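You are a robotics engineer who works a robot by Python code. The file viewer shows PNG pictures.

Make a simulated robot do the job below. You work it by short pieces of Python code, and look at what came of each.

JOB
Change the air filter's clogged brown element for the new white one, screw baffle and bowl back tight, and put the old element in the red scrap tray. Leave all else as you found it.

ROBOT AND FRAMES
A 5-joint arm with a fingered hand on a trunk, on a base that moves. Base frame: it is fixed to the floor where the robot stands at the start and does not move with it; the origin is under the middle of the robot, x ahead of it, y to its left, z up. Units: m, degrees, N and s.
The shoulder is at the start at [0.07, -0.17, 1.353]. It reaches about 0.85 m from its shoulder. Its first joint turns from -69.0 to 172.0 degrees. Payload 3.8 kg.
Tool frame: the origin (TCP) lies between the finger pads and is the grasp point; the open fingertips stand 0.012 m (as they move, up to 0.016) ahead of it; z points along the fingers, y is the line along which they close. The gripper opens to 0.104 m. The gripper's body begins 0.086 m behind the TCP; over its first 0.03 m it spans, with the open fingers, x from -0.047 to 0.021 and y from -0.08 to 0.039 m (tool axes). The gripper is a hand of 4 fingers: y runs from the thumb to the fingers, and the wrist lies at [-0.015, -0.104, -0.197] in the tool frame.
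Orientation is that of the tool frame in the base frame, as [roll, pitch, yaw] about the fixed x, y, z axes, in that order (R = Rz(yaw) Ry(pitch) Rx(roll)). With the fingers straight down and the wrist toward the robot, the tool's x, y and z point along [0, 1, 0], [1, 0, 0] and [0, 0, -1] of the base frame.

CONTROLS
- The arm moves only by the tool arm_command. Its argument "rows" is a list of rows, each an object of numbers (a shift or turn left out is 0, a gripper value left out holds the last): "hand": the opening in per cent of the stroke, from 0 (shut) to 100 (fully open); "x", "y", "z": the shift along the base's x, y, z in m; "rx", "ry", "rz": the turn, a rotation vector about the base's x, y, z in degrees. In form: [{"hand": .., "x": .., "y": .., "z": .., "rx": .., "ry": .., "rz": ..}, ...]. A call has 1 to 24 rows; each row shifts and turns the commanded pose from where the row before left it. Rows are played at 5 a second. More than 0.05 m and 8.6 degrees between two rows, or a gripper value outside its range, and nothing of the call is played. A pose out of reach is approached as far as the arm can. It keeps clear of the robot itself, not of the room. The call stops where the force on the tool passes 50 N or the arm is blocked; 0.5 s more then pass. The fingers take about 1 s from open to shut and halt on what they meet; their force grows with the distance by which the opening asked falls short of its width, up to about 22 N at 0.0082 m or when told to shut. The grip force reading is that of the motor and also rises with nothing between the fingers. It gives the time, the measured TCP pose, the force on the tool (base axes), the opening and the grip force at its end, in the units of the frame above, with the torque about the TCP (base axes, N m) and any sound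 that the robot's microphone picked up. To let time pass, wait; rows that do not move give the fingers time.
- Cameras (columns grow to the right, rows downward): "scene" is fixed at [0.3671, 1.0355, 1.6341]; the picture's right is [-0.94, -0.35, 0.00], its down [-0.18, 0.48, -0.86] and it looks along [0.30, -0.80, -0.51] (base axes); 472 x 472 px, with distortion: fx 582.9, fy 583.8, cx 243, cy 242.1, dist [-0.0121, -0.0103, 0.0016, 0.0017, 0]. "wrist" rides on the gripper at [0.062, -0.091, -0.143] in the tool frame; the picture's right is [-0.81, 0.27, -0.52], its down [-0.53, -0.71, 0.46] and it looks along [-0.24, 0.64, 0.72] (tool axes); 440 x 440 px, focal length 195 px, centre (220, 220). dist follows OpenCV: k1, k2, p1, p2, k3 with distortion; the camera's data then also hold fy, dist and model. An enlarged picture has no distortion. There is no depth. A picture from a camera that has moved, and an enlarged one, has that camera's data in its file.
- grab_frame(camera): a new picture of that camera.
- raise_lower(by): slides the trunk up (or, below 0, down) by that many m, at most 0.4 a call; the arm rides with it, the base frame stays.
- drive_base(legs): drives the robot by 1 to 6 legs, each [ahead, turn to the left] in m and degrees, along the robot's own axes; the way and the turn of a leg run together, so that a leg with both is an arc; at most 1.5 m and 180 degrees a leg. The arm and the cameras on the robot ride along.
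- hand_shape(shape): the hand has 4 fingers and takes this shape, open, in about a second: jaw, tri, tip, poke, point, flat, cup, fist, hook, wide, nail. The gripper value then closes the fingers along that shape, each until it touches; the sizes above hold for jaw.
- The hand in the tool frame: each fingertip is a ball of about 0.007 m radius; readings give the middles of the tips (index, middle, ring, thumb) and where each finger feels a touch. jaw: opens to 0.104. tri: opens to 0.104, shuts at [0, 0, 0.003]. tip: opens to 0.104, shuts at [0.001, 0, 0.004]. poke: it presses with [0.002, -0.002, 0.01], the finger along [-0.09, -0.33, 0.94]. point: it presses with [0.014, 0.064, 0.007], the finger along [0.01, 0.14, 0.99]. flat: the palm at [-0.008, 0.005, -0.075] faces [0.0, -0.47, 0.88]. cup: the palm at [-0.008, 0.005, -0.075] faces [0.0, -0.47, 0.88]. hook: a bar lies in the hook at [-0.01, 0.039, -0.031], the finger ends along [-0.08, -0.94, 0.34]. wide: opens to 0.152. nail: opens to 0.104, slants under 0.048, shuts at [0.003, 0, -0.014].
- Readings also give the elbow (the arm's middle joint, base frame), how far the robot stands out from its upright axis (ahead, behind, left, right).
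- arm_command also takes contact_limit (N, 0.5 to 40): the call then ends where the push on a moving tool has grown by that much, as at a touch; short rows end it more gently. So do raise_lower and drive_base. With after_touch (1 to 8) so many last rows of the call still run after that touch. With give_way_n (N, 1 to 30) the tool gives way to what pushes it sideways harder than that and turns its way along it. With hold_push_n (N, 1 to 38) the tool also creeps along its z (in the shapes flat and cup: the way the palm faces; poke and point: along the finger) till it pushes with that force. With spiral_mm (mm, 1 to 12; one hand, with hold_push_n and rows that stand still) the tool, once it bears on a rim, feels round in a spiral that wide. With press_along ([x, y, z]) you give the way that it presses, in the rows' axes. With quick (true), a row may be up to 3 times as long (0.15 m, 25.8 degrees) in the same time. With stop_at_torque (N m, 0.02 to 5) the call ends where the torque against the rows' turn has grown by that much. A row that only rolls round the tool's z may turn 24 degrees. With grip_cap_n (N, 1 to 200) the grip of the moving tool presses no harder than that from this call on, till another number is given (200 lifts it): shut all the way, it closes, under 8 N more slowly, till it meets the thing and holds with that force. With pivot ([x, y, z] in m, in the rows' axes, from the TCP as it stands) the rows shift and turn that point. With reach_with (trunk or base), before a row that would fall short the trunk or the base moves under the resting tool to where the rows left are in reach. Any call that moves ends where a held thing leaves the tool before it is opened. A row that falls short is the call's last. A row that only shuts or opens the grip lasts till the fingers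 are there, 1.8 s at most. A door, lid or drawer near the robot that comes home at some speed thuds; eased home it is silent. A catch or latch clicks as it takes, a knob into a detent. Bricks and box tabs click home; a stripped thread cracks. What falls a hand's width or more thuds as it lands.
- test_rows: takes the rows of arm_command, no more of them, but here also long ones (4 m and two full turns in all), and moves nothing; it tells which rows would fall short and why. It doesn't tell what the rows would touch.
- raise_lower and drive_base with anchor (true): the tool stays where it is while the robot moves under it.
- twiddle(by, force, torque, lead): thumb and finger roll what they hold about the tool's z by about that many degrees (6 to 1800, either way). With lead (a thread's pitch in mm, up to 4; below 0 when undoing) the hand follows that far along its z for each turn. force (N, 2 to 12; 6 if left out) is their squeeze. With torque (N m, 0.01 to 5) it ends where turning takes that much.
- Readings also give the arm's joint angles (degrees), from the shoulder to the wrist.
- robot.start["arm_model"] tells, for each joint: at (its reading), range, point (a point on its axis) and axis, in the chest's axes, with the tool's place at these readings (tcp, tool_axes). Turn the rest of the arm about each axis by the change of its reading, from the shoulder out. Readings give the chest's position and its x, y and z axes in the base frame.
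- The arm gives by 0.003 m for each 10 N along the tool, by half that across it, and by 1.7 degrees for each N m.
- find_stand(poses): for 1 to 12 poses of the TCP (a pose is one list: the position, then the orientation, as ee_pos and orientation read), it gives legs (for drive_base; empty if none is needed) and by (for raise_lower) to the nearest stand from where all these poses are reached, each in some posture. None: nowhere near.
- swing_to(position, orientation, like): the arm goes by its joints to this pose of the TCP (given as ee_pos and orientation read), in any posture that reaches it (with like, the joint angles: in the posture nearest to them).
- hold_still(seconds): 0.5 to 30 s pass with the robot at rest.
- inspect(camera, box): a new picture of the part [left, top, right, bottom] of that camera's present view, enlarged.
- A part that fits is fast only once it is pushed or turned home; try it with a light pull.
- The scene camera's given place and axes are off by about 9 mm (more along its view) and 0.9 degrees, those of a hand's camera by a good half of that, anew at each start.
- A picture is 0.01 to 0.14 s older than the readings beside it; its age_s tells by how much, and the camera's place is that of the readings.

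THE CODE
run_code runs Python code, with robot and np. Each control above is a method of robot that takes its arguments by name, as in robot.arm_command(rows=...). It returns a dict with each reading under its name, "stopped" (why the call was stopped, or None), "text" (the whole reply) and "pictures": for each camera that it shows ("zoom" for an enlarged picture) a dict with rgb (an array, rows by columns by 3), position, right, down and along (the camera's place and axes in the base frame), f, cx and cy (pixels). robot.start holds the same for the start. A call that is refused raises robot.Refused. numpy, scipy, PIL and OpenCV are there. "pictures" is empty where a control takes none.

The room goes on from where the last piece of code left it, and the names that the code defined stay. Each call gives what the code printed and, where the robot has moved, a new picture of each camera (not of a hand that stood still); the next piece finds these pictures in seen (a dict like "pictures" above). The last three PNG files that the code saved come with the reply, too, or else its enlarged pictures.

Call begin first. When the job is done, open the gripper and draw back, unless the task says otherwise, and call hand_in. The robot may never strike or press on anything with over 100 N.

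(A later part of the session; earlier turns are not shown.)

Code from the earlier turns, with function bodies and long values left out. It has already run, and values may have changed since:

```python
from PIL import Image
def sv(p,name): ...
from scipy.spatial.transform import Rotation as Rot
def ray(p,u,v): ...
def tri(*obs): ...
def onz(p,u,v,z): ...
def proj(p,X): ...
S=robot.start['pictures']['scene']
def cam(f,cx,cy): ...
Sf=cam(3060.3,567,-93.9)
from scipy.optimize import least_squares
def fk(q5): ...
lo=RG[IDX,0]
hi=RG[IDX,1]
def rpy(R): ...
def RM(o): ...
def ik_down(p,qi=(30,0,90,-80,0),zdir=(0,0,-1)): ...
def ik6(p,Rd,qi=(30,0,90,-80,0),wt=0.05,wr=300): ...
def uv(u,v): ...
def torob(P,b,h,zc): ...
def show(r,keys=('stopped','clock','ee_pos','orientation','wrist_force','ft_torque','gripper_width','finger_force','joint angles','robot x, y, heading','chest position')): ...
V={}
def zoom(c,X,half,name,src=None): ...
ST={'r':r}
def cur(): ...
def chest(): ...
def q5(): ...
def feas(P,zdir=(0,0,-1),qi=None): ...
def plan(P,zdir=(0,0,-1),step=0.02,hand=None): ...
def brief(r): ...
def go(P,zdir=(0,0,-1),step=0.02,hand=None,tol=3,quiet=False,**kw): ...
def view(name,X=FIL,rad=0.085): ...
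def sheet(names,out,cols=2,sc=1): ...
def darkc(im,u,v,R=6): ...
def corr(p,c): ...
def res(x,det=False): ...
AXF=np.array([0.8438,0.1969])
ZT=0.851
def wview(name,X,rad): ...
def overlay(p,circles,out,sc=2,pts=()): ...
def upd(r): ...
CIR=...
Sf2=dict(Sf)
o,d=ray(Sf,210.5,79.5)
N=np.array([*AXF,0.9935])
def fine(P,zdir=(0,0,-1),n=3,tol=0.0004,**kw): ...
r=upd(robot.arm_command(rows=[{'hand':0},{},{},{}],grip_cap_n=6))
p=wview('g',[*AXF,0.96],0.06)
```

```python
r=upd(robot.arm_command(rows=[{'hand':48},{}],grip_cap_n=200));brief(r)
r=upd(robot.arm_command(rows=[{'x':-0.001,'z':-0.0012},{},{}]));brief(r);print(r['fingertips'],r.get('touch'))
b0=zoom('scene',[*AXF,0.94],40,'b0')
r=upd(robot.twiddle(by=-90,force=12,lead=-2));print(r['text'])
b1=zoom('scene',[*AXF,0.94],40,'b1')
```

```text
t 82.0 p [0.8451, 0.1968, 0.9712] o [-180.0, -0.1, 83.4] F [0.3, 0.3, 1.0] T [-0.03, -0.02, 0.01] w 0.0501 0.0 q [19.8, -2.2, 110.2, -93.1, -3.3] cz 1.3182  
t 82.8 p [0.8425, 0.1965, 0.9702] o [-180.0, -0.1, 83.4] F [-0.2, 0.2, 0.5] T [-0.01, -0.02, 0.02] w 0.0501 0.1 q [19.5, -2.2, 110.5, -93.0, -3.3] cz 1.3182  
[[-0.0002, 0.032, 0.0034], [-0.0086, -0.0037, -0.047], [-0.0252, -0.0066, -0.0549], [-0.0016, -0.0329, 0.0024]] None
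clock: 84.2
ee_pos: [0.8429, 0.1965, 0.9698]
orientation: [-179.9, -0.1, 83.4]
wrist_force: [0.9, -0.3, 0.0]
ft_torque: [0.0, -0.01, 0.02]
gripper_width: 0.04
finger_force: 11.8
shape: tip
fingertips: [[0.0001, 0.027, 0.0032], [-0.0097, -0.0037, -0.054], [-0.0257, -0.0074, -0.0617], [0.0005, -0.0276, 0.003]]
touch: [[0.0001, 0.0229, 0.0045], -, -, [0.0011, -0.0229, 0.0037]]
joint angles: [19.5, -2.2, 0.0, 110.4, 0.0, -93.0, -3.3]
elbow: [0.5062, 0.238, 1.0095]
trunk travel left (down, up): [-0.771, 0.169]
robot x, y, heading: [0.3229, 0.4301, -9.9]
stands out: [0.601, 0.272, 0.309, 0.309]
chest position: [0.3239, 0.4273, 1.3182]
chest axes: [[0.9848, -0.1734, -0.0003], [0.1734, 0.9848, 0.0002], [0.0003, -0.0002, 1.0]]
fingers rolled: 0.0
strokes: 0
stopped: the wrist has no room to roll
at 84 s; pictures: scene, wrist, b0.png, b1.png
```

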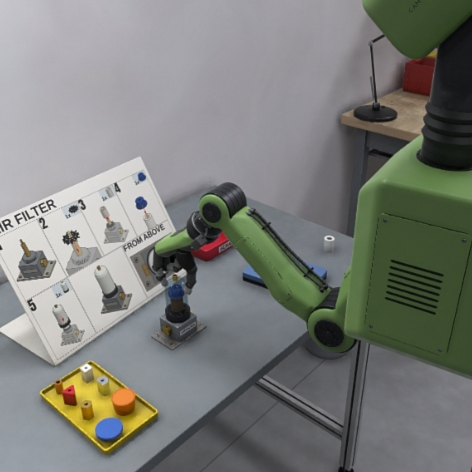

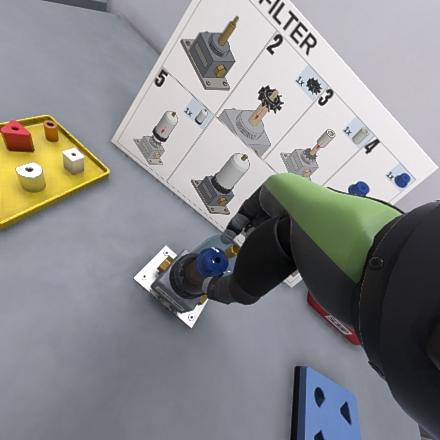

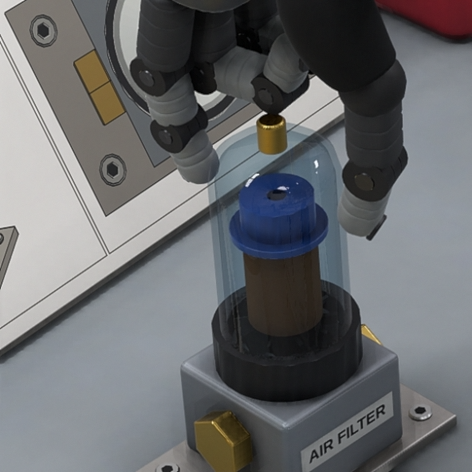

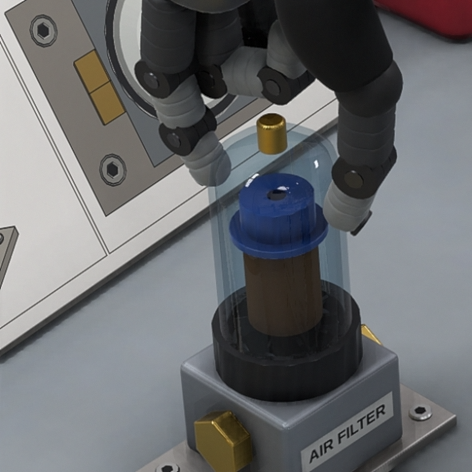

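```python
r=upd(robot.twiddle(by=-30));print(r['text'])
print(robot.twiddle.__doc__)
```

```text
clock: 89.1
ee_pos: [0.8427, 0.196, 0.97]
orientation: [-179.9, 0.0, 83.5]
wrist_force: [-0.3, 0.6, 0.5]
ft_torque: [-0.01, 0.0, -0.04]
gripper_width: 0.0494
finger_force: 0.1
shape: tip
fingertips: [[0.0038, 0.0317, 0.0039], [-0.0087, -0.0032, -0.0463], [-0.0248, -0.0075, -0.055], [-0.0044, -0.0323, 0.0037]]
joint angles: [19.5, -2.2, 0.0, 110.3, 0.0, -93.0, -3.5]
elbow: [0.5061, 0.2351, 1.0073]
trunk travel left (down, up): [-0.771, 0.169]
robot x, y, heading: [0.3229, 0.4301, -9.9]
stands out: [0.604, 0.272, 0.309, 0.309]
chest position: [0.3236, 0.4274, 1.3182]
chest axes: [[0.9849, -0.1734, 0.0], [0.1734, 0.9849, 0.0002], [0.0, -0.0002, 1.0]]
fingers rolled: -20.0
strokes: 2
stopped: it turns too hard, or the strokes slip, at about 0.25 N m
None
at 89 s; pictures: scene, wrist
```

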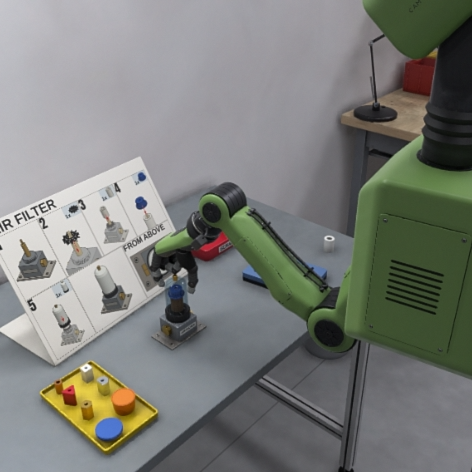

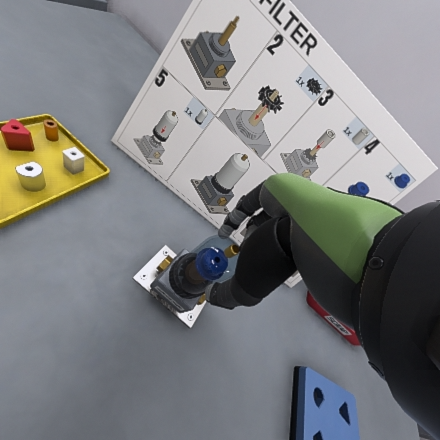

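```python
a=wview('k0',[*AXF,0.905],0.04)
r=upd(robot.twiddle(by=-40,force=12));print(r['text'])
b=wview('k1',[*AXF,0.905],0.04)
def enh(im,g=0.5): return (255*(im/255.)**g).astype(np.uint8)
Image.fromarray(np.hstack([enh(a['rgb']),enh(b['rgb'])])).save('k.png')
```

```text
clock: 96.1
ee_pos: [0.8423, 0.1959, 0.9709]
orientation: [-179.9, 0.0, 83.5]
wrist_force: [0.6, -0.2, 0.0]
mean force: [0.0, -0.31, -0.12]
ft_torque: [-0.01, 0.02, 0.04]
gripper_width: 0.0475
finger_force: 0.0
shape: tip
fingertips: [[0.0046, 0.0312, 0.0038], [-0.0077, -0.0038, -0.0495], [-0.0248, -0.006, -0.0576], [-0.0065, -0.0313, 0.0029]]
joint angles: [19.5, -2.2, 0.0, 110.5, 0.0, -93.1, -3.5]
elbow: [0.5072, 0.237, 1.0093]
trunk travel left (down, up): [-0.771, 0.169]
robot x, y, heading: [0.3229, 0.4301, -9.9]
stands out: [0.604, 0.272, 0.309, 0.309]
chest position: [0.3236, 0.4273, 1.3182]
chest axes: [[0.9848, -0.1736, -0.0001], [0.1736, 0.9848, 0.0002], [0.0, -0.0002, 1.0]]
fingers rolled: -21.0
strokes: 2
stopped: it turns too hard, or the strokes slip, at about 0.42 N m
at 96 s; pictures: scene, wrist, k.png
```

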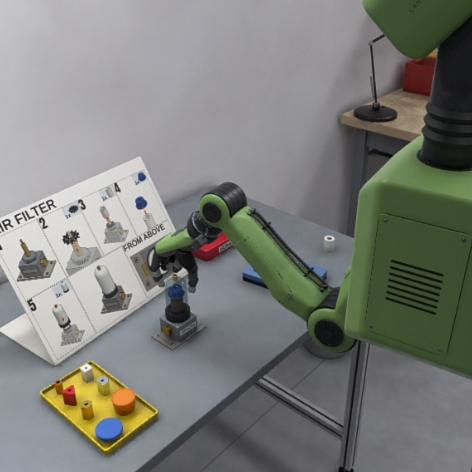

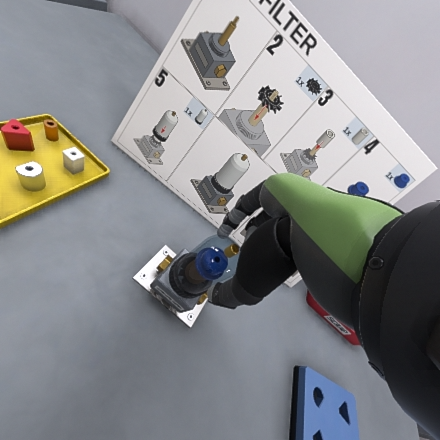

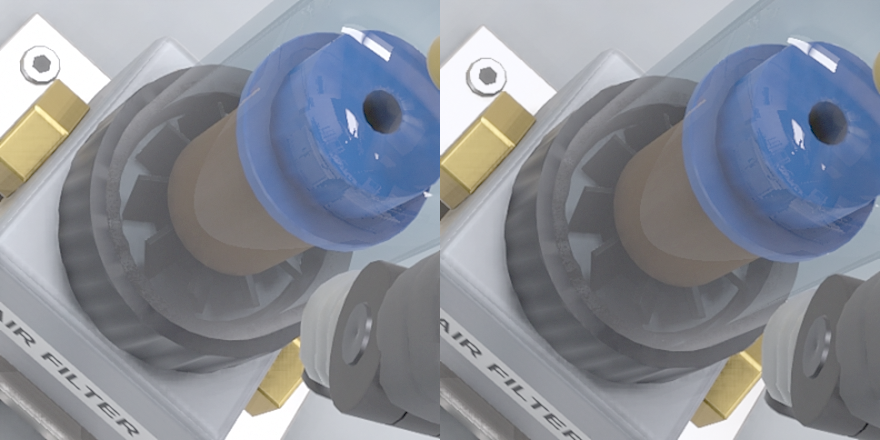

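```python
OFF=np.array([0,0,0.0035])
def ik_pinch(C,az,qi=None,off=OFF):
    c,Rc=chest();p=Rc.T@(np.array(C)-c);yd=Rc.T@np.array([np.cos(np.radians(az)),np.sin(np.radians(az)),0])
    def f(q):
        P,R,_=fk(q);return np.r_[(P+R@off-p)*1000,(R[:,1]-yd)*300]
    s=least_squares(f,np.clip(q5() if qi is None else qi,lo+.01,hi-.01),bounds=(lo,hi))
    P,R,_=fk(s.x);return Rc@P+c,Rc@R,s.x,np.linalg.norm(s.fun)
p,R=cur();az0=np.degrees(np.arctan2(R[1,1],R[0,1]));print(az0)
P,Rm,_=fk(q5());c,Rc=chest();print('model vs read',Rc@P+c-p,np.degrees(Rot.from_matrix(Rc@Rm@R.T).as_rotvec()))
for d in range(-30,31,5):
    P,R2,q,e=ik_pinch([*AXF,0.9665],az0+d);print(d,P,rpy(R2).round(1),q.round(1),round(e,2))
```

```text
-6.500000000000017
model vs read [-0.0004  0.0002 -0.0005] [-0.0259 -0.0633  0.0344]
-30 [0.843  0.1958 0.9697] [-180.   -22.    53.5] [ 13.5   0.1 114.7 -86.   33.9] 0.01
-25 [0.8433 0.196  0.9698] [-180.   -17.6   58.5] [ 15.3  -0.3 113.5 -88.4  27.4] 0.01
-20 [0.8434 0.1962 0.9699] [-180.   -13.7   63.5] [ 16.7  -0.6 112.5 -90.1  21.1] 0.01
-15 [0.8436 0.1963 0.9699] [-180.   -10.1   68.5] [ 17.9  -1.  111.6 -91.3  14.9] 0.01
-10 [0.8437 0.1965 0.9699] [-180.    -6.7   73.5] [ 18.7  -1.4 110.9 -92.1   8.7] 0.01
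-5 [0.8438 0.1967 0.97  ] [-180.    -3.4   78.5] [ 19.3  -1.9 110.4 -92.6   2.7] 0.01
0 [0.8438 0.1969 0.97  ] [-180.    -0.1   83.5] [ 19.7  -2.3 110.1 -92.8  -3.4] 0.01
5 [0.8438 0.1971 0.97  ] [-180.     3.1   88.5] [ 19.8  -2.8 110.  -92.8  -9.5] 0.01
10 [0.8438 0.1973 0.9699] [-180.     6.3   93.5] [ 19.7  -3.3 110.1 -92.5 -15.6] 0.01
15 [0.8437 0.1975 0.9699] [-180.     9.7   98.5] [ 19.4  -3.8 110.4 -91.9 -21.7] 0.01
20 [0.8436 0.1977 0.9699] [-180.    13.3  103.5] [ 18.8  -4.3 111.  -91.  -28. ] 0.01
25 [0.8435 0.1979 0.9698] [-180.    17.2  108.5] [ 17.8  -4.9 111.8 -89.6 -34.5] 0.01
30 [0.8433 0.1981 0.9697] [-180.    21.5  113.5] [ 16.4  -5.6 112.9 -87.7 -41.2] 0.01
at 96 s; pictures: none, as the robot has not moved
```

```python
def rowbetween(P0,R0,P1,R1,**kw):
    rv=np.degrees(Rot.from_matrix(R1@R0.T).as_rotvec());d=P1-P0
    return dict(x=float(d[0]),y=float(d[1]),z=float(d[2]),rx=float(rv[0]),ry=float(rv[1]),rz=float(rv[2]),**kw)
def swing_rows(C,a0,a1,step=3,dz=0):
    n=max(1,int(np.ceil(abs(a1-a0)/step)));rows=[]
    P0,R0,q,_=ik_pinch(C,a0)
    for i in range(1,n+1):
        P1,R1,q,e=ik_pinch(np.array(C)+[0,0,dz*i/n],a0+(a1-a0)*i/n,q);rows.append(rowbetween(P0,R0,P1,R1));P0,R0=P1,R1
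    return rows
def azm():
    R=cur()[1];return np.degrees(np.arctan2(R[1,1],R[0,1]))
CB=np.array([*AXF,0.9665])
r=upd(robot.arm_command(rows=[{'hand':55,'x':0.0007}]))
r=upd(robot.arm_command(rows=swing_rows(CB,az0,az0-10)+[{},{}]));brief(r);print(r.get('touch'))
r=upd(robot.arm_command(rows=[{'hand':0},{},{}],grip_cap_n=200));brief(r);print(r['fingertips'],r.get('touch'))
a=az0-10
for i in range(8):
    r=upd(robot.arm_command(rows=swing_rows(CB,a,a+3,1.5)+[{},{}]));a+=3
    print(round(a-az0),round(azm()-az0,1),'F',r.get('mean force'),'T',r['ft_torque'],r['gripper_width'],r['finger_force'],r['fingertips'][0],r['fingertips'][3],r.get('touch'),r['stopped'])
    if r['stopped'] or abs(r['ft_torque'][2])>1.5 or np.linalg.norm(r['wrist_force'])>15: break
print(r['text'])
b=wview('k2',[*AXF,0.905],0.04);Image.fromarray(enh(b['rgb'])).save('k.png')
zoom('scene',[*AXF,0.96],45,'gs')
```

```text
t 98.6 p [0.8441, 0.1977, 0.9709] o [179.9, -6.7, 73.6] F [-0.4, -0.8, -0.2] T [0.02, 0.01, 0.0] w 0.0568 0.0 q [18.7, -1.5, 111.2, -92.5, 8.5] cz 1.3182  
None
t 100.5 p [0.8434, 0.1975, 0.9714] o [180.0, -6.6, 73.7] F [1.3, 0.6, 0.8] T [-0.03, -0.02, 0.03] w 0.035 22.1 q [18.6, -1.6, 111.3, -92.4, 8.4] cz 1.3182  
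[[-0.0007, 0.0258, 0.0039], [-0.0082, -0.0029, -0.0558], [-0.0258, -0.0055, -0.0642], [-0.0004, -0.0275, 0.0033]] [[-0.0015, 0.0227, 0.0041], None, None, [0.0003, -0.0225, 0.004]]
-7 -7.0 F [1.22, 0.76, 0.23] T [0.01, -0.02, -0.08] 0.035 21.7 [-0.0007, 0.0258, 0.0039] [0.001, -0.0266, 0.0032] [[-0.0011, 0.0225, 0.0041], None, None, [0.0007, -0.022, 0.0034]] None
-4 -3.8 F [0.17, 0.26, 0.21] T [0.01, -0.02, 0.01] 0.0366 22.0 [0.0044, 0.0266, 0.0046] [-0.0023, -0.0262, 0.0033] [[0.0044, 0.0227, 0.0032], None, None, [-0.003, -0.0221, 0.0032]] None
-1 -0.8 F [0.31, -4.14, 0.36] T [-0.01, -0.06, 0.04] 0.0365 21.5 [0.0046, 0.0277, 0.0038] [-0.001, -0.0258, 0.0033] [[0.0038, 0.0239, 0.0037], None, None, [-0.0007, -0.0218, 0.003]] None
2 2.3 F [-1.37, -6.04, 0.92] T [-0.04, -0.07, 0.02] 0.0365 21.5 [0.003, 0.0258, 0.0035] [0.0018, -0.028, 0.0035] [[0.0033, 0.0229, 0.0042], None, None, [0.0019, -0.0219, 0.003]] None
5 5.2 F [0.38, -4.92, 1.63] T [0.05, 0.02, 0.04] 0.035 21.9 [-0.0013, 0.0267, 0.0041] [0.005, -0.0268, 0.0034] [[0.0002, 0.0226, 0.0038], None, None, [0.0041, -0.0216, 0.0028]] None
8 7.9 F [-1.06, -3.03, 2.31] T [0.0, 0.05, -0.07] 0.0352 22.4 [-0.0013, 0.0267, 0.0041] [0.0041, -0.0265, 0.003] [[0.0002, 0.0229, 0.0039], None, None, [0.0034, -0.0221, 0.0036]] None
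11 11.1 F [-1.3, -3.94, 1.05] T [0.06, -0.08, 0.01] 0.0369 21.6 [0.0032, 0.0251, 0.0034] [-0.0001, -0.0281, 0.0031] [[0.0037, 0.0216, 0.0039], None, None, [0.0004, -0.0232, 0.0029]] None
14 14.4 F [0.75, -3.24, 1.64] T [0.04, 0.08, 0.07] 0.0352 22.0 [-0.0011, 0.0267, 0.0038] [0.0006, -0.0279, 0.0029] [[-0.0013, 0.0221, 0.0039], None, None, [0.0011, -0.0229, 0.0034]] None
clock: 108.2
ee_pos: [0.8444, 0.199, 0.9706]
orientation: [-179.7, 8.9, 97.9]
wrist_force: [0.1, -2.4, 2.1]
mean force: [0.75, -3.24, 1.64]
ft_torque: [0.04, 0.08, 0.07]
gripper_width: 0.0352
finger_force: 22.0
shape: tip
fingertips: [[-0.0011, 0.0267, 0.0038], [-0.0079, -0.0032, -0.0594], [-0.0247, -0.0036, -0.0667], [0.0006, -0.0279, 0.0029]]
touch: [[-0.0013, 0.0221, 0.0039], -, -, [0.0011, -0.0229, 0.0034]]
joint angles: [19.6, -3.9, 0.0, 110.4, 0.0, -92.5, -20.8]
elbow: [0.5084, 0.2477, 1.011]
joints allow a turn about the tool's z of: [0.0, 0.0]
trunk travel left (down, up): [-0.771, 0.169]
robot x, y, heading: [0.3229, 0.4301, -9.9]
stands out: [0.598, 0.272, 0.309, 0.309]
chest position: [0.3249, 0.4271, 1.3189]
chest axes: [[0.9849, -0.1733, -0.0002], [0.1733, 0.9849, 0.0006], [0.0001, -0.0007, 1.0]]
at 108 s; pictures: scene, wrist, k.png, gs.png
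```

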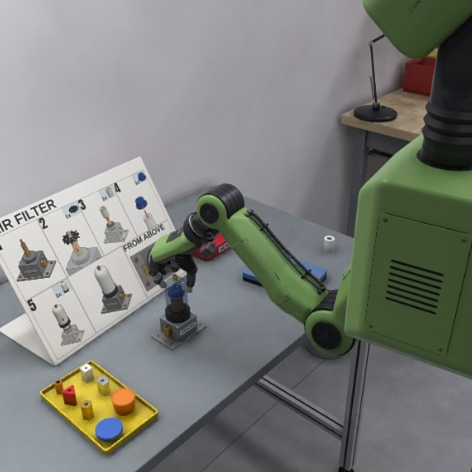

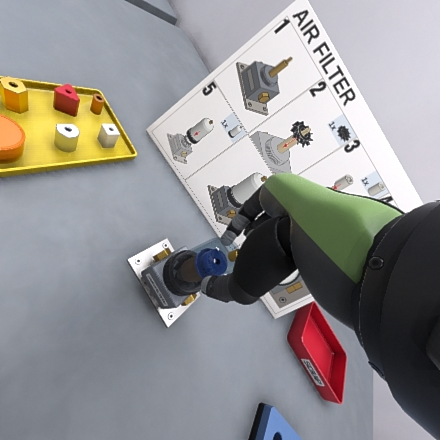

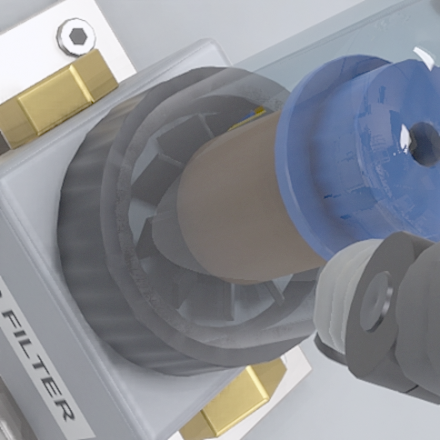

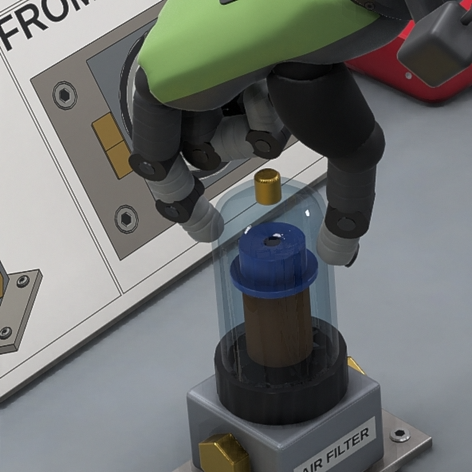

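```python
r=upd(robot.arm_command(rows=[{'hand':55}]))
r=upd(robot.arm_command(rows=swing_rows(CB,a,az0)+[{},{}]));brief(r);print(r.get('touch'))
a_=wview('k3',[*AXF,0.905],0.04);s0=zoom('scene',[*AXF,0.94],40,'b0')
r=upd(robot.twiddle(by=-120,force=8));print(r['text'])
b_=wview('k4',[*AXF,0.905],0.04);s1=zoom('scene',[*AXF,0.94],40,'b1')
Image.fromarray(np.hstack([enh(a_['rgb']),enh(b_['rgb'])])).save('k.png')
```

```text
t 111.4 p [0.8447, 0.1972, 0.97] o [-180.0, -0.1, 83.6] F [-0.2, 0.2, 0.2] T [-0.01, -0.01, 0.01] w 0.0589 0.1 q [19.5, -2.4, 110.3, -93.0, -3.5] cz 1.3191  
None
clock: 124.9
ee_pos: [0.8434, 0.1984, 0.9704]
orientation: [-179.9, -0.2, 83.7]
wrist_force: [0.4, 0.5, 0.4]
mean force: [0.24, -0.1, 0.02]
ft_torque: [0.02, 0.01, 0.02]
gripper_width: 0.0492
finger_force: 0.0
shape: tip
fingertips: [[0.0, 0.0313, 0.004], [-0.0077, -0.0031, -0.05], [-0.0247, -0.0061, -0.0588], [0.0003, -0.0339, 0.0032]]
joint angles: [19.5, -2.5, 0.0, 110.4, 0.0, -93.0, -3.6]
elbow: [0.5063, 0.2343, 1.0107]
trunk travel left (down, up): [-0.771, 0.169]
robot x, y, heading: [0.3229, 0.4301, -9.9]
stands out: [0.603, 0.272, 0.309, 0.309]
chest position: [0.3242, 0.4284, 1.3191]
chest axes: [[0.9848, -0.1736, 0.0], [0.1736, 0.9848, 0.0001], [0.0, -0.0001, 1.0]]
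fingers rolled: -118.0
strokes: 5
at 125 s; pictures: scene, wrist, b0.png, b1.png, k.png
```

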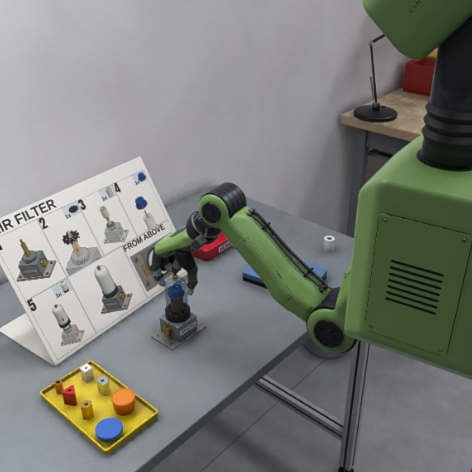

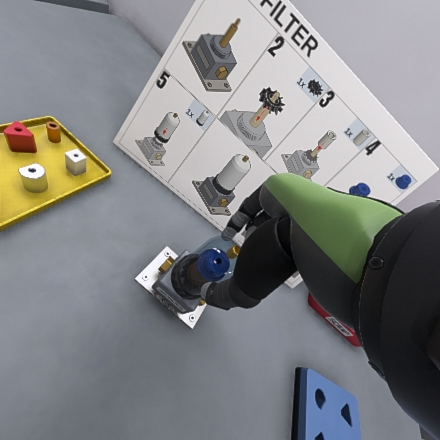

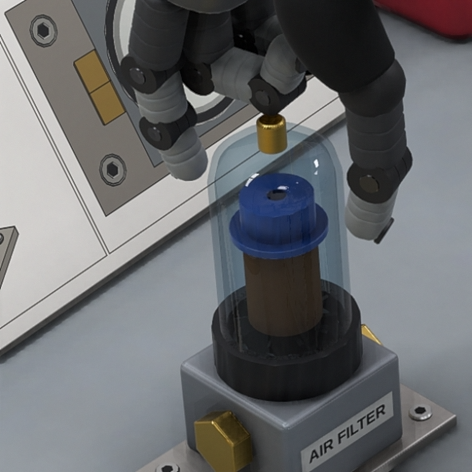

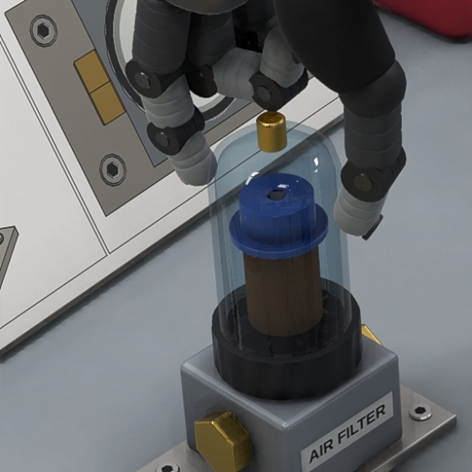

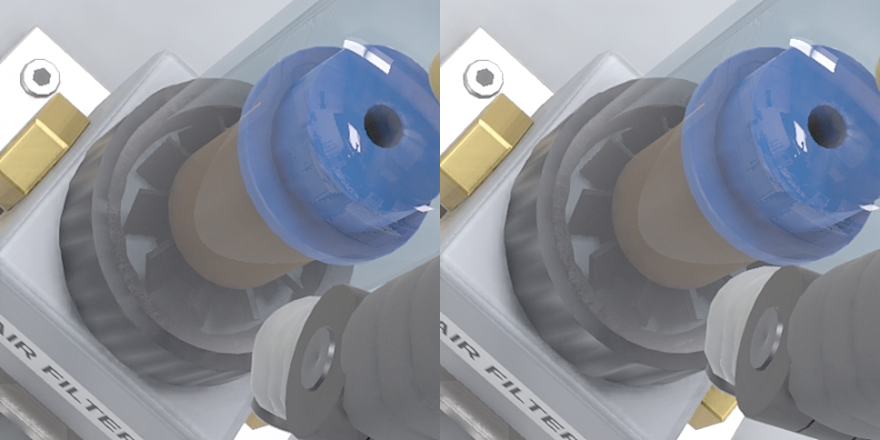

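```python
SB=Sf2['position']-S['position']
def sview(name,X,half):
    S2=dict(S);S2['position']=S['position']+SB
    z=dict(zoom('scene',X,half,name,S2));z['position']=z['position']+SB;V[name]=z;return z
def goldbottom(z):
    im=z['rgb'].astype(float);m=(im[...,0]-im[...,2]>45)&(im[...,0]>im[...,1])&(im[...,1]>0.6*im[...,0])
    u,v=proj(z,[*AXF,0.99]);u=int(u);v=int(v)
    sub=(im[...,0]-im[...,2])[v-30:v+45,u-6:u+6].mean(1)
    i=np.where(sub>30)[0].max();f=(sub[i]-30)/(sub[i]-sub[i+1])
    vv=v-30+i+f
    sc=proj(z,[*AXF,0.98])[1]-proj(z,[*AXF,0.981])[1]
    return (proj(z,[*AXF,0.98])[1]-vv)/sc
BOX=[137,250,217,330]
def nip():
    z=dict(robot.inspect(camera='scene',box=BOX)['pictures']['zoom']);z['position']=z['position']+SB;return goldbottom(z),z
h0=goldbottom(Sf2);print('orig',h0)
for s_ in (s0,s1):
    z=dict(s_);z['position']=z['position']+SB;print(goldbottom(z)-h0)
tot=-118
for i in range(2):
    r=upd(robot.arm_command(rows=[{'z':0.0013}]))
    r=upd(robot.twiddle(by=-240,force=6));tot+=r['fingers rolled'];brief(r);h,z=nip();print(tot,r['strokes'],h-h0,r.get('touch'))
sv(z,'b1.png')
```

```text
orig -0.23042679577766753
0.08986260090027826
0.7927219088672351
t 145.9 p [0.8434, 0.1988, 0.9712] o [-179.9, -0.2, 83.7] F [-0.3, -1.4, 0.3] T [-0.01, 0.0, 0.02] w 0.0498 0.1 q [19.8, -2.5, 110.3, -93.2, -3.6] cz 1.3191  
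-357.0 9 2.110023174824139 None
t 165.1 p [0.8441, 0.1978, 0.971] o [-179.9, -0.2, 83.7] F [-0.5, -0.4, 0.4] T [-0.01, 0.05, -0.03] w 0.0488 0.0 q [19.8, -2.4, 110.6, -93.5, -3.6] cz 1.3191  
-594.0 8 3.4737071203882333 None
at 165 s; pictures: scene, wrist, b1.png
```

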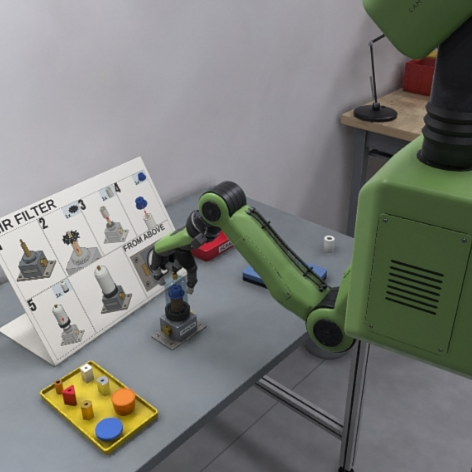

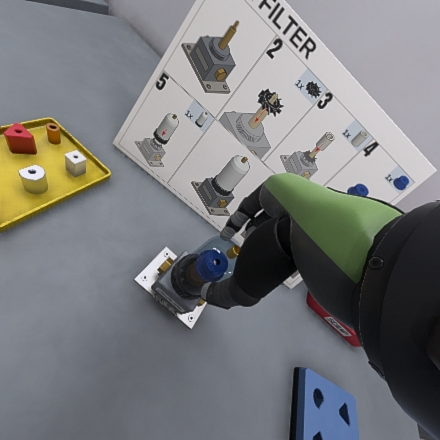

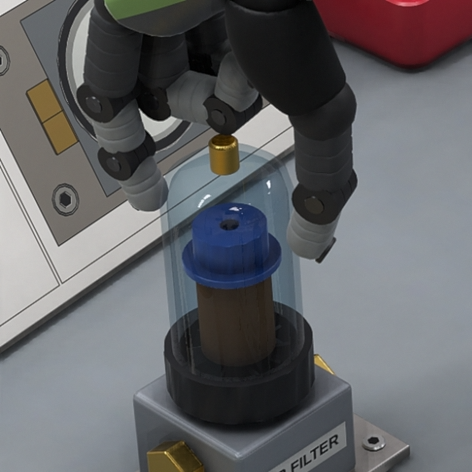

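```python
def pulltest(cap=8,dz=0.004,lim=3.5):
    r=upd(robot.arm_command(rows=[{'hand':0},{},{}],grip_cap_n=cap));z0=r['ee_pos'][2];f0=r['mean force'][2]
    r=upd(robot.arm_command(rows=[{'z':dz/4}]*4+[{},{},{}],contact_limit=lim))
    print('pull: dz',round(r['ee_pos'][2]-z0,4),'F',r['wrist_force'],r.get('mean force'),f0,r['stopped'],r['fingertips'][0],r['fingertips'][3])
    return r
go([*AXF,0.9745]);brief(upd(robot.hold_still(seconds=0.5)))
r=upd(robot.twiddle(by=-240,force=6));tot+=r['fingers rolled'];brief(r);h,z=nip();print(tot,r['strokes'],h-h0,r.get('touch'))
r=pulltest();h,z=nip();print(h-h0);sv(z,'b1.png')
```

```text
t 165.7 p [0.8446, 0.1979, 0.9778] o [-180.0, -0.1, 83.5] F [0.9, 0.6, 0.9] T [-0.01, 0.02, 0.0] w 0.0499 0.1 q [20.2, -2.3, 110.8, -94.2, -3.5] cz 1.3191  
t 166.2 p [0.8446, 0.1978, 0.9776] o [-180.0, -0.1, 83.5] F [0.3, 0.4, -0.4] T [-0.01, 0.01, 0.02] w 0.0499 0.1 q [20.3, -2.3, 110.8, -94.2, -3.5] cz 1.3191  
t 184.8 p [0.8445, 0.1978, 0.9775] o [-180.0, -0.1, 83.5] F [-0.1, 1.1, -0.4] T [-0.02, 0.02, -0.02] w 0.0482 0.0 q [20.2, -2.3, 110.8, -94.2, -3.5] cz 1.3191  
-834.0 8 4.587951588802948 None
pull: dz 0.0032 F [-0.4, 0.0, -0.6] [0.06, -0.03, -0.58] 0.08 None [0.0001, 0.0255, 0.0038] [-0.0012, -0.0273, 0.0043]
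8.00351452220439
at 188 s; pictures: scene, wrist, b1.png
```

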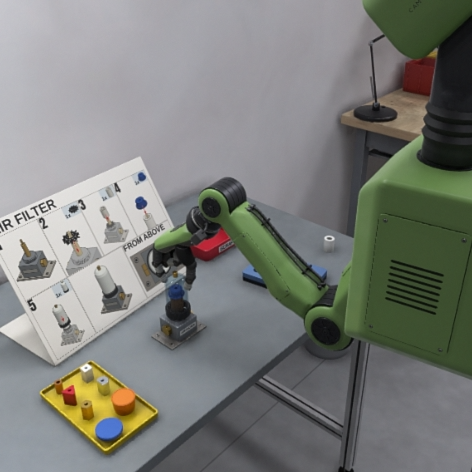

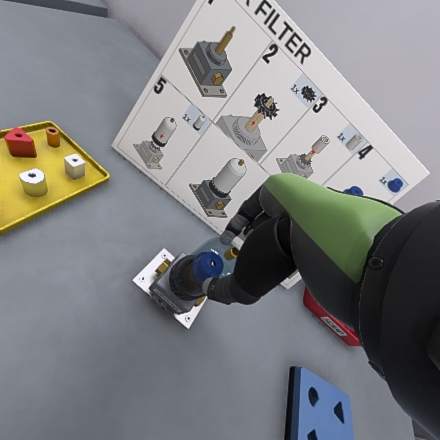

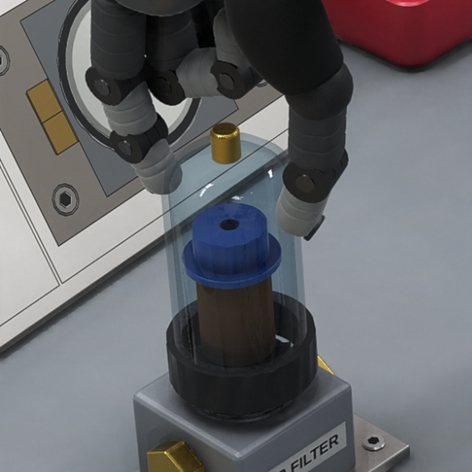

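```python
r=upd(robot.arm_command(rows=[{'z':-0.001}]*4+[{},{}],contact_limit=2.5));brief(r)
r=upd(robot.arm_command(rows=[{'hand':52},{}]));brief(r);print(nip()[0]-h0)
r=fine([*AXF,0.9748],contact_limit=3);print(r.get('touch'))
r=upd(robot.arm_command(rows=[{'hand':0},{},{}],grip_cap_n=9));brief(r);print(r['fingertips'],r.get('touch'))
GB=dict(p=cur()[0],tips=r['fingertips'],rise=nip()[0]-h0);print(GB)
p=cur()[0]
r=go(p+[0,0,0.02],step=0.004,contact_limit=3)
sview('b1',[*AXF,0.94],45);sv(wview('w',[*AXF,0.92],0.06),'w.png')
```

```text
t 189.6 p [0.8439, 0.1965, 0.977] o [-180.0, 0.0, 83.5] F [0.9, -0.8, -0.7] T [-0.01, -0.05, -0.01] w 0.0366 8.6 q [20.2, -2.2, 111.0, -94.2, -3.5] cz 1.3191  
t 191.1 p [0.8438, 0.1964, 0.9771] o [-180.0, 0.0, 83.5] F [-0.2, -0.1, 0.0] T [-0.02, -0.01, 0.01] w 0.0548 0.1 q [20.2, -2.2, 111.0, -94.3, -3.5] cz 1.3191  
4.514843491852605
t 194.3 p [0.8438, 0.1958, 0.9759] o [-180.0, 0.0, 83.4] F [0.5, 0.5, 0.8] T [0.01, -0.01, -0.02] w 0.0548 0.0 q [20.0, -2.2, 110.8, -93.9, -3.5] cz 1.3191  
None
t 195.8 p [0.8438, 0.1958, 0.9756] o [-179.9, 0.0, 83.4] F [0.4, 0.1, -0.5] T [0.03, 0.01, 0.0] w 0.0396 8.6 q [20.0, -2.2, 110.7, -93.8, -3.5] cz 1.3191  
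[[-0.0006, 0.0252, 0.0044], [-0.009, -0.0037, -0.0527], [-0.0253, -0.0069, -0.0604], [0.0002, -0.0283, 0.0029]] [[0.0008, 0.0207, 0.0038], None, None, [-0.0001, -0.0231, 0.0026]]
{'p': array([0.8438, 0.1958, 0.9756]), 'tips': [[-0.0006, 0.0252, 0.0044], [-0.009, -0.0037, -0.0527], [-0.0253, -0.0069, -0.0604], [0.0002, -0.0283, 0.0029]], 'rise': np.float64(4.11802210450879)}
t 197.4 p [0.8441, 0.1965, 0.9936] o [-180.0, 0.0, 83.5] F [0.2, 0.7, -0.6] T [0.01, 0.0, -0.04] w 0.0386 8.9 q [21.8, -2.2, 112.6, -97.4, -3.4] cz 1.3191
at 197 s; pictures: scene, wrist, b1.png, w.png
```

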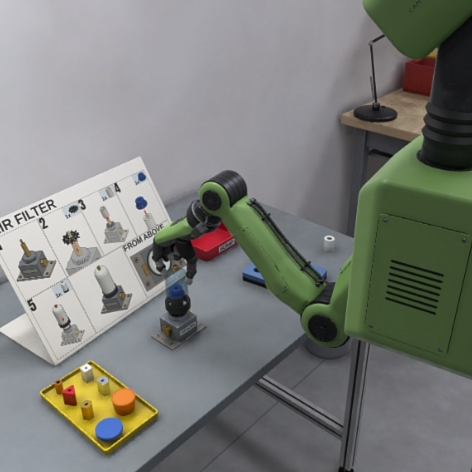

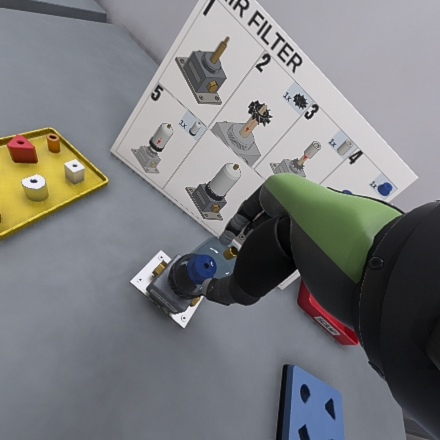

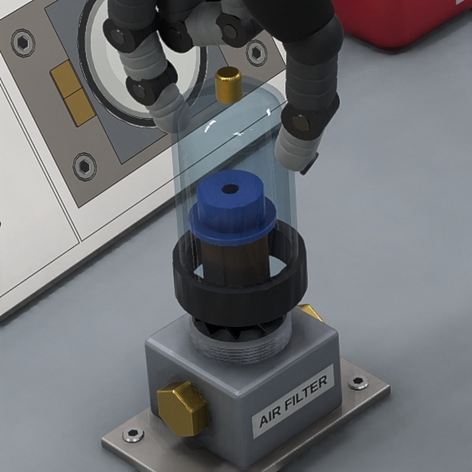

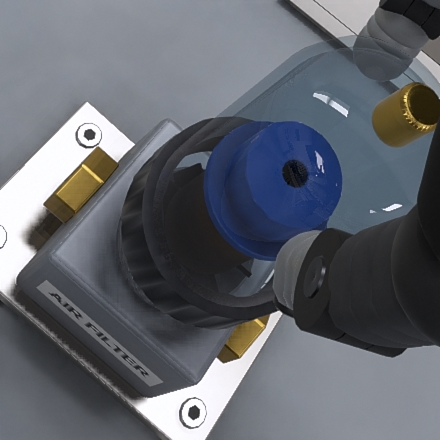

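```python
r=go([0.8441,0.1965,1.065],step=0.008,contact_limit=3)
S2=dict(S);S2['position']=S['position']+SB
print([onz(S2,u,v,0.879) for u,v in [(264,251),(327,269.5),(304,294),(242,276)]])
print(onz(S2,54,366,ZT),onz(S2,193,272,ZT))
sview('b1',[*AXF,0.97],60);sv(wview('w',[*AXF,0.94],0.08),'w.png');print(r['fingertips'])
```

```text
t 200.7 p [0.8437, 0.1965, 1.066] o [-180.0, -0.1, 83.5] F [-0.1, -0.3, -0.7] T [0.01, -0.03, -0.02] w 0.0386 9.1 q [30.7, -2.3, 116.4, -110.1, -3.1] cz 1.3191  
[array([ 0.7679, -0.1269,  0.879 ]), array([ 0.6024, -0.1013,  0.879 ]), array([0.6265, 0.0125, 0.879 ]), array([ 0.7797, -0.0049,  0.879 ])]
[1.0263 0.3771 0.851 ] [ 0.9118 -0.0173  0.851 ]
[[0.0004, 0.025, 0.0045], [-0.0087, -0.0027, -0.058], [-0.0252, -0.0046, -0.0663], [0.0016, -0.0298, 0.0035]]
at 201 s; pictures: scene, wrist, b1.png, w.png
```

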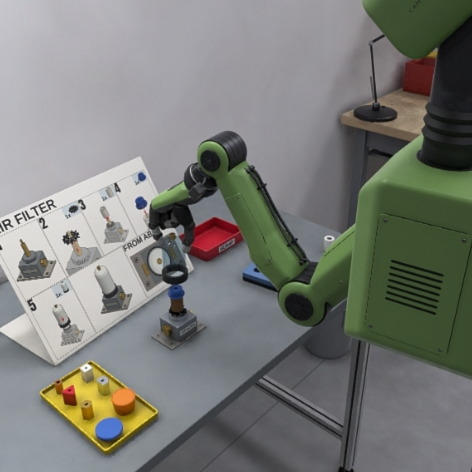

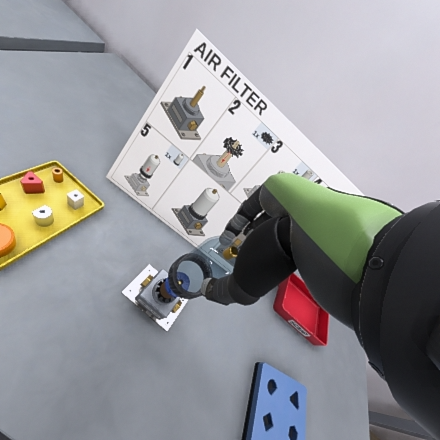

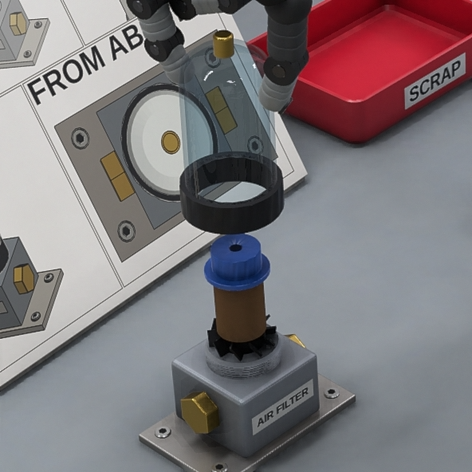

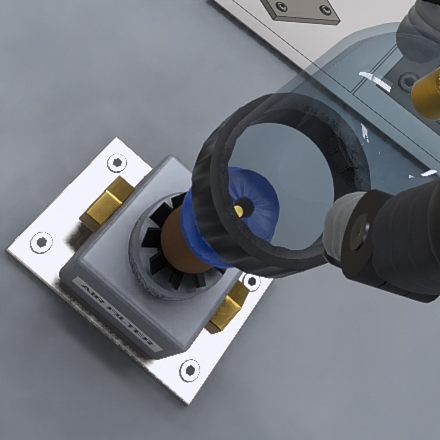

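```python
BW=np.array([0.83,0.07])
r=go([*BW,1.06],step=0.012)
r=go([*BW,0.945],step=0.012,contact_limit=4)
p=wview('w',[*BW,0.90],0.06);t=cur()[0]
_=overlay(p,[(t[0],t[1],t[2]-0.0765,0.0255),(t[0],t[1],t[2]-0.0625,0.0255),(t[0],t[1],t[2]+0.022,0.004)],'o1.png')
z=sview('b1',[*BW,0.91],45)
_=overlay(z,[(t[0],t[1],t[2]-0.0765,0.0255),(t[0],t[1],t[2]-0.0625,0.0255),(t[0],t[1],t[2]+0.022,0.004)],'o2.png');print(r['fingertips'])
```

```text
t 203.4 p [0.8301, 0.0685, 1.0587] o [179.5, 0.1, 55.6] F [0.2, 0.5, -0.4] T [0.0, -0.02, -0.02] w 0.0386 8.8 q [30.2, 14.7, 112.8, -108.3, 21.0] cz 1.3191  
t 208.4 p [0.8307, 0.0706, 0.946] o [-179.9, -0.2, 57.8] F [-0.3, -0.1, 0.1] T [0.02, 0.02, -0.02] w 0.0386 9.0 q [18.6, 13.4, 104.3, -88.5, 22.0] cz 1.3191  
[[0.0004, 0.025, 0.0045], [-0.0087, -0.0027, -0.058], [-0.0252, -0.0046, -0.0663], [0.0016, -0.0298, 0.0035]]
at 208 s; pictures: scene, wrist, o1.png, b1.png, o2.png
```

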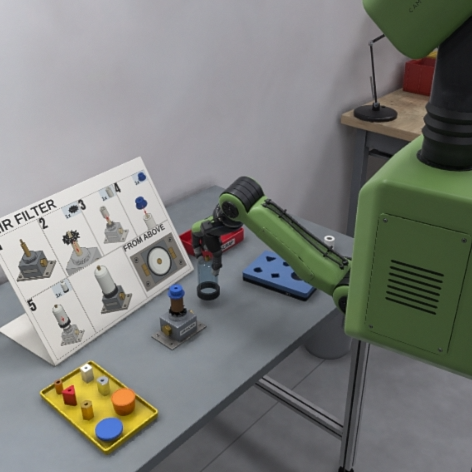

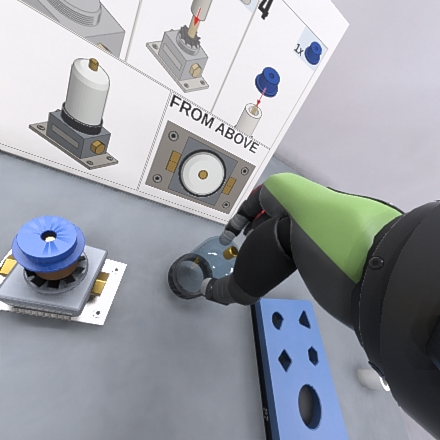

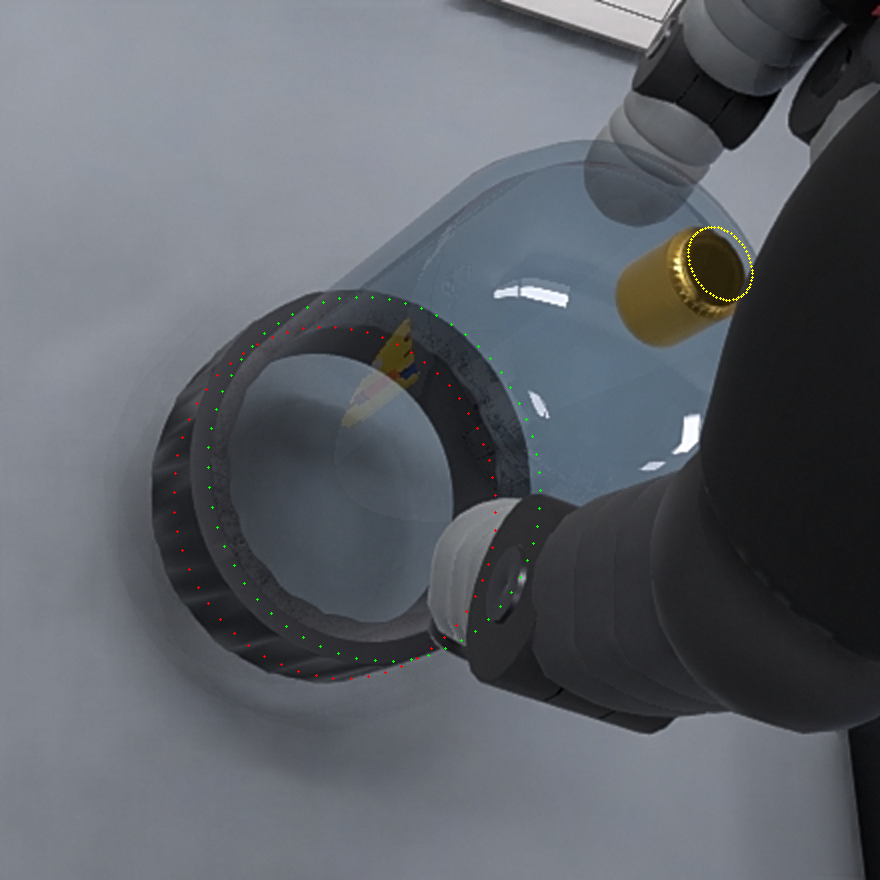

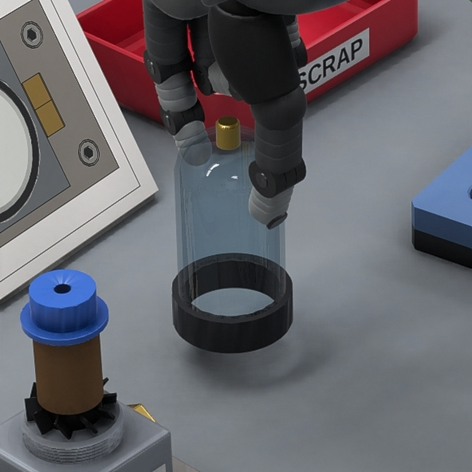

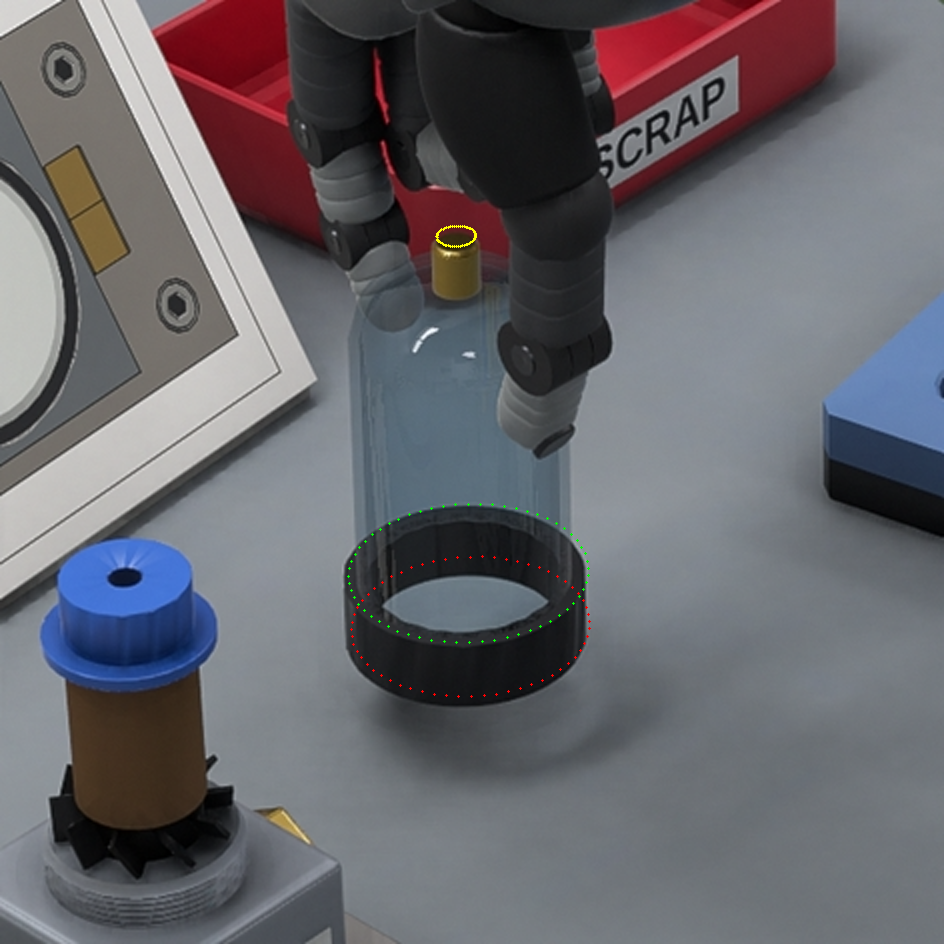

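```python
p=cur()[0]
r=go([p[0],p[1],0.922],step=0.002,contact_limit=2.5)
r=upd(robot.hold_still(seconds=0.5));brief(r);PB=cur()
r=upd(robot.arm_command(rows=[{'hand':50},{},{'hand':65},{}]));brief(r)
p=cur()[0];r=go([p[0],p[1],1.01],step=0.012)
z=sview('bowl',[*BW,0.90],45)
w=wview('bw',[*BW,0.90],0.06)
BWp=PB[0][:2]
_=overlay(w,[(*BWp,ZT,0.0255),(*BWp,ZT+0.015,0.0255),(*BWp,ZT+0.0985,0.004)],'o1.png')
```

```text
t 211.4 p [0.8299, 0.0718, 0.9266] o [-179.7, 0.1, 58.6] F [0.2, 0.7, 1.0] T [0.0, -0.04, -0.02] w 0.0386 9.2 q [17.2, 13.2, 102.2, -85.1, 21.5] cz 1.319 STOP stopped in row 12: the force on the tool changed by as much as was asked; the commanded pose now lies on the row's line, as far along as the tool got
t 211.9 p [0.8299, 0.0718, 0.9266] o [-179.7, 0.1, 58.6] F [-0.1, -1.0, 1.6] T [-0.03, 0.01, 0.01] w 0.0386 9.1 q [17.1, 13.2, 102.2, -85.1, 21.5] cz 1.3191  
t 214.0 p [0.8299, 0.0717, 0.9264] o [-179.7, 0.1, 58.6] F [-0.2, -0.7, -0.7] T [0.0, 0.05, -0.03] w 0.0685 0.1 q [17.1, 13.2, 102.2, -85.0, 21.5] cz 1.3191  
t 215.7 p [0.8305, 0.0711, 1.0083] o [180.0, 0.1, 56.8] F [0.3, -0.2, -0.5] T [0.0, 0.01, 0.03] w 0.0691 0.0 q [24.5, 14.1, 109.9, -99.9, 21.3] cz 1.319
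at 216 s; pictures: scene, wrist, bowl.png, o1.png
```

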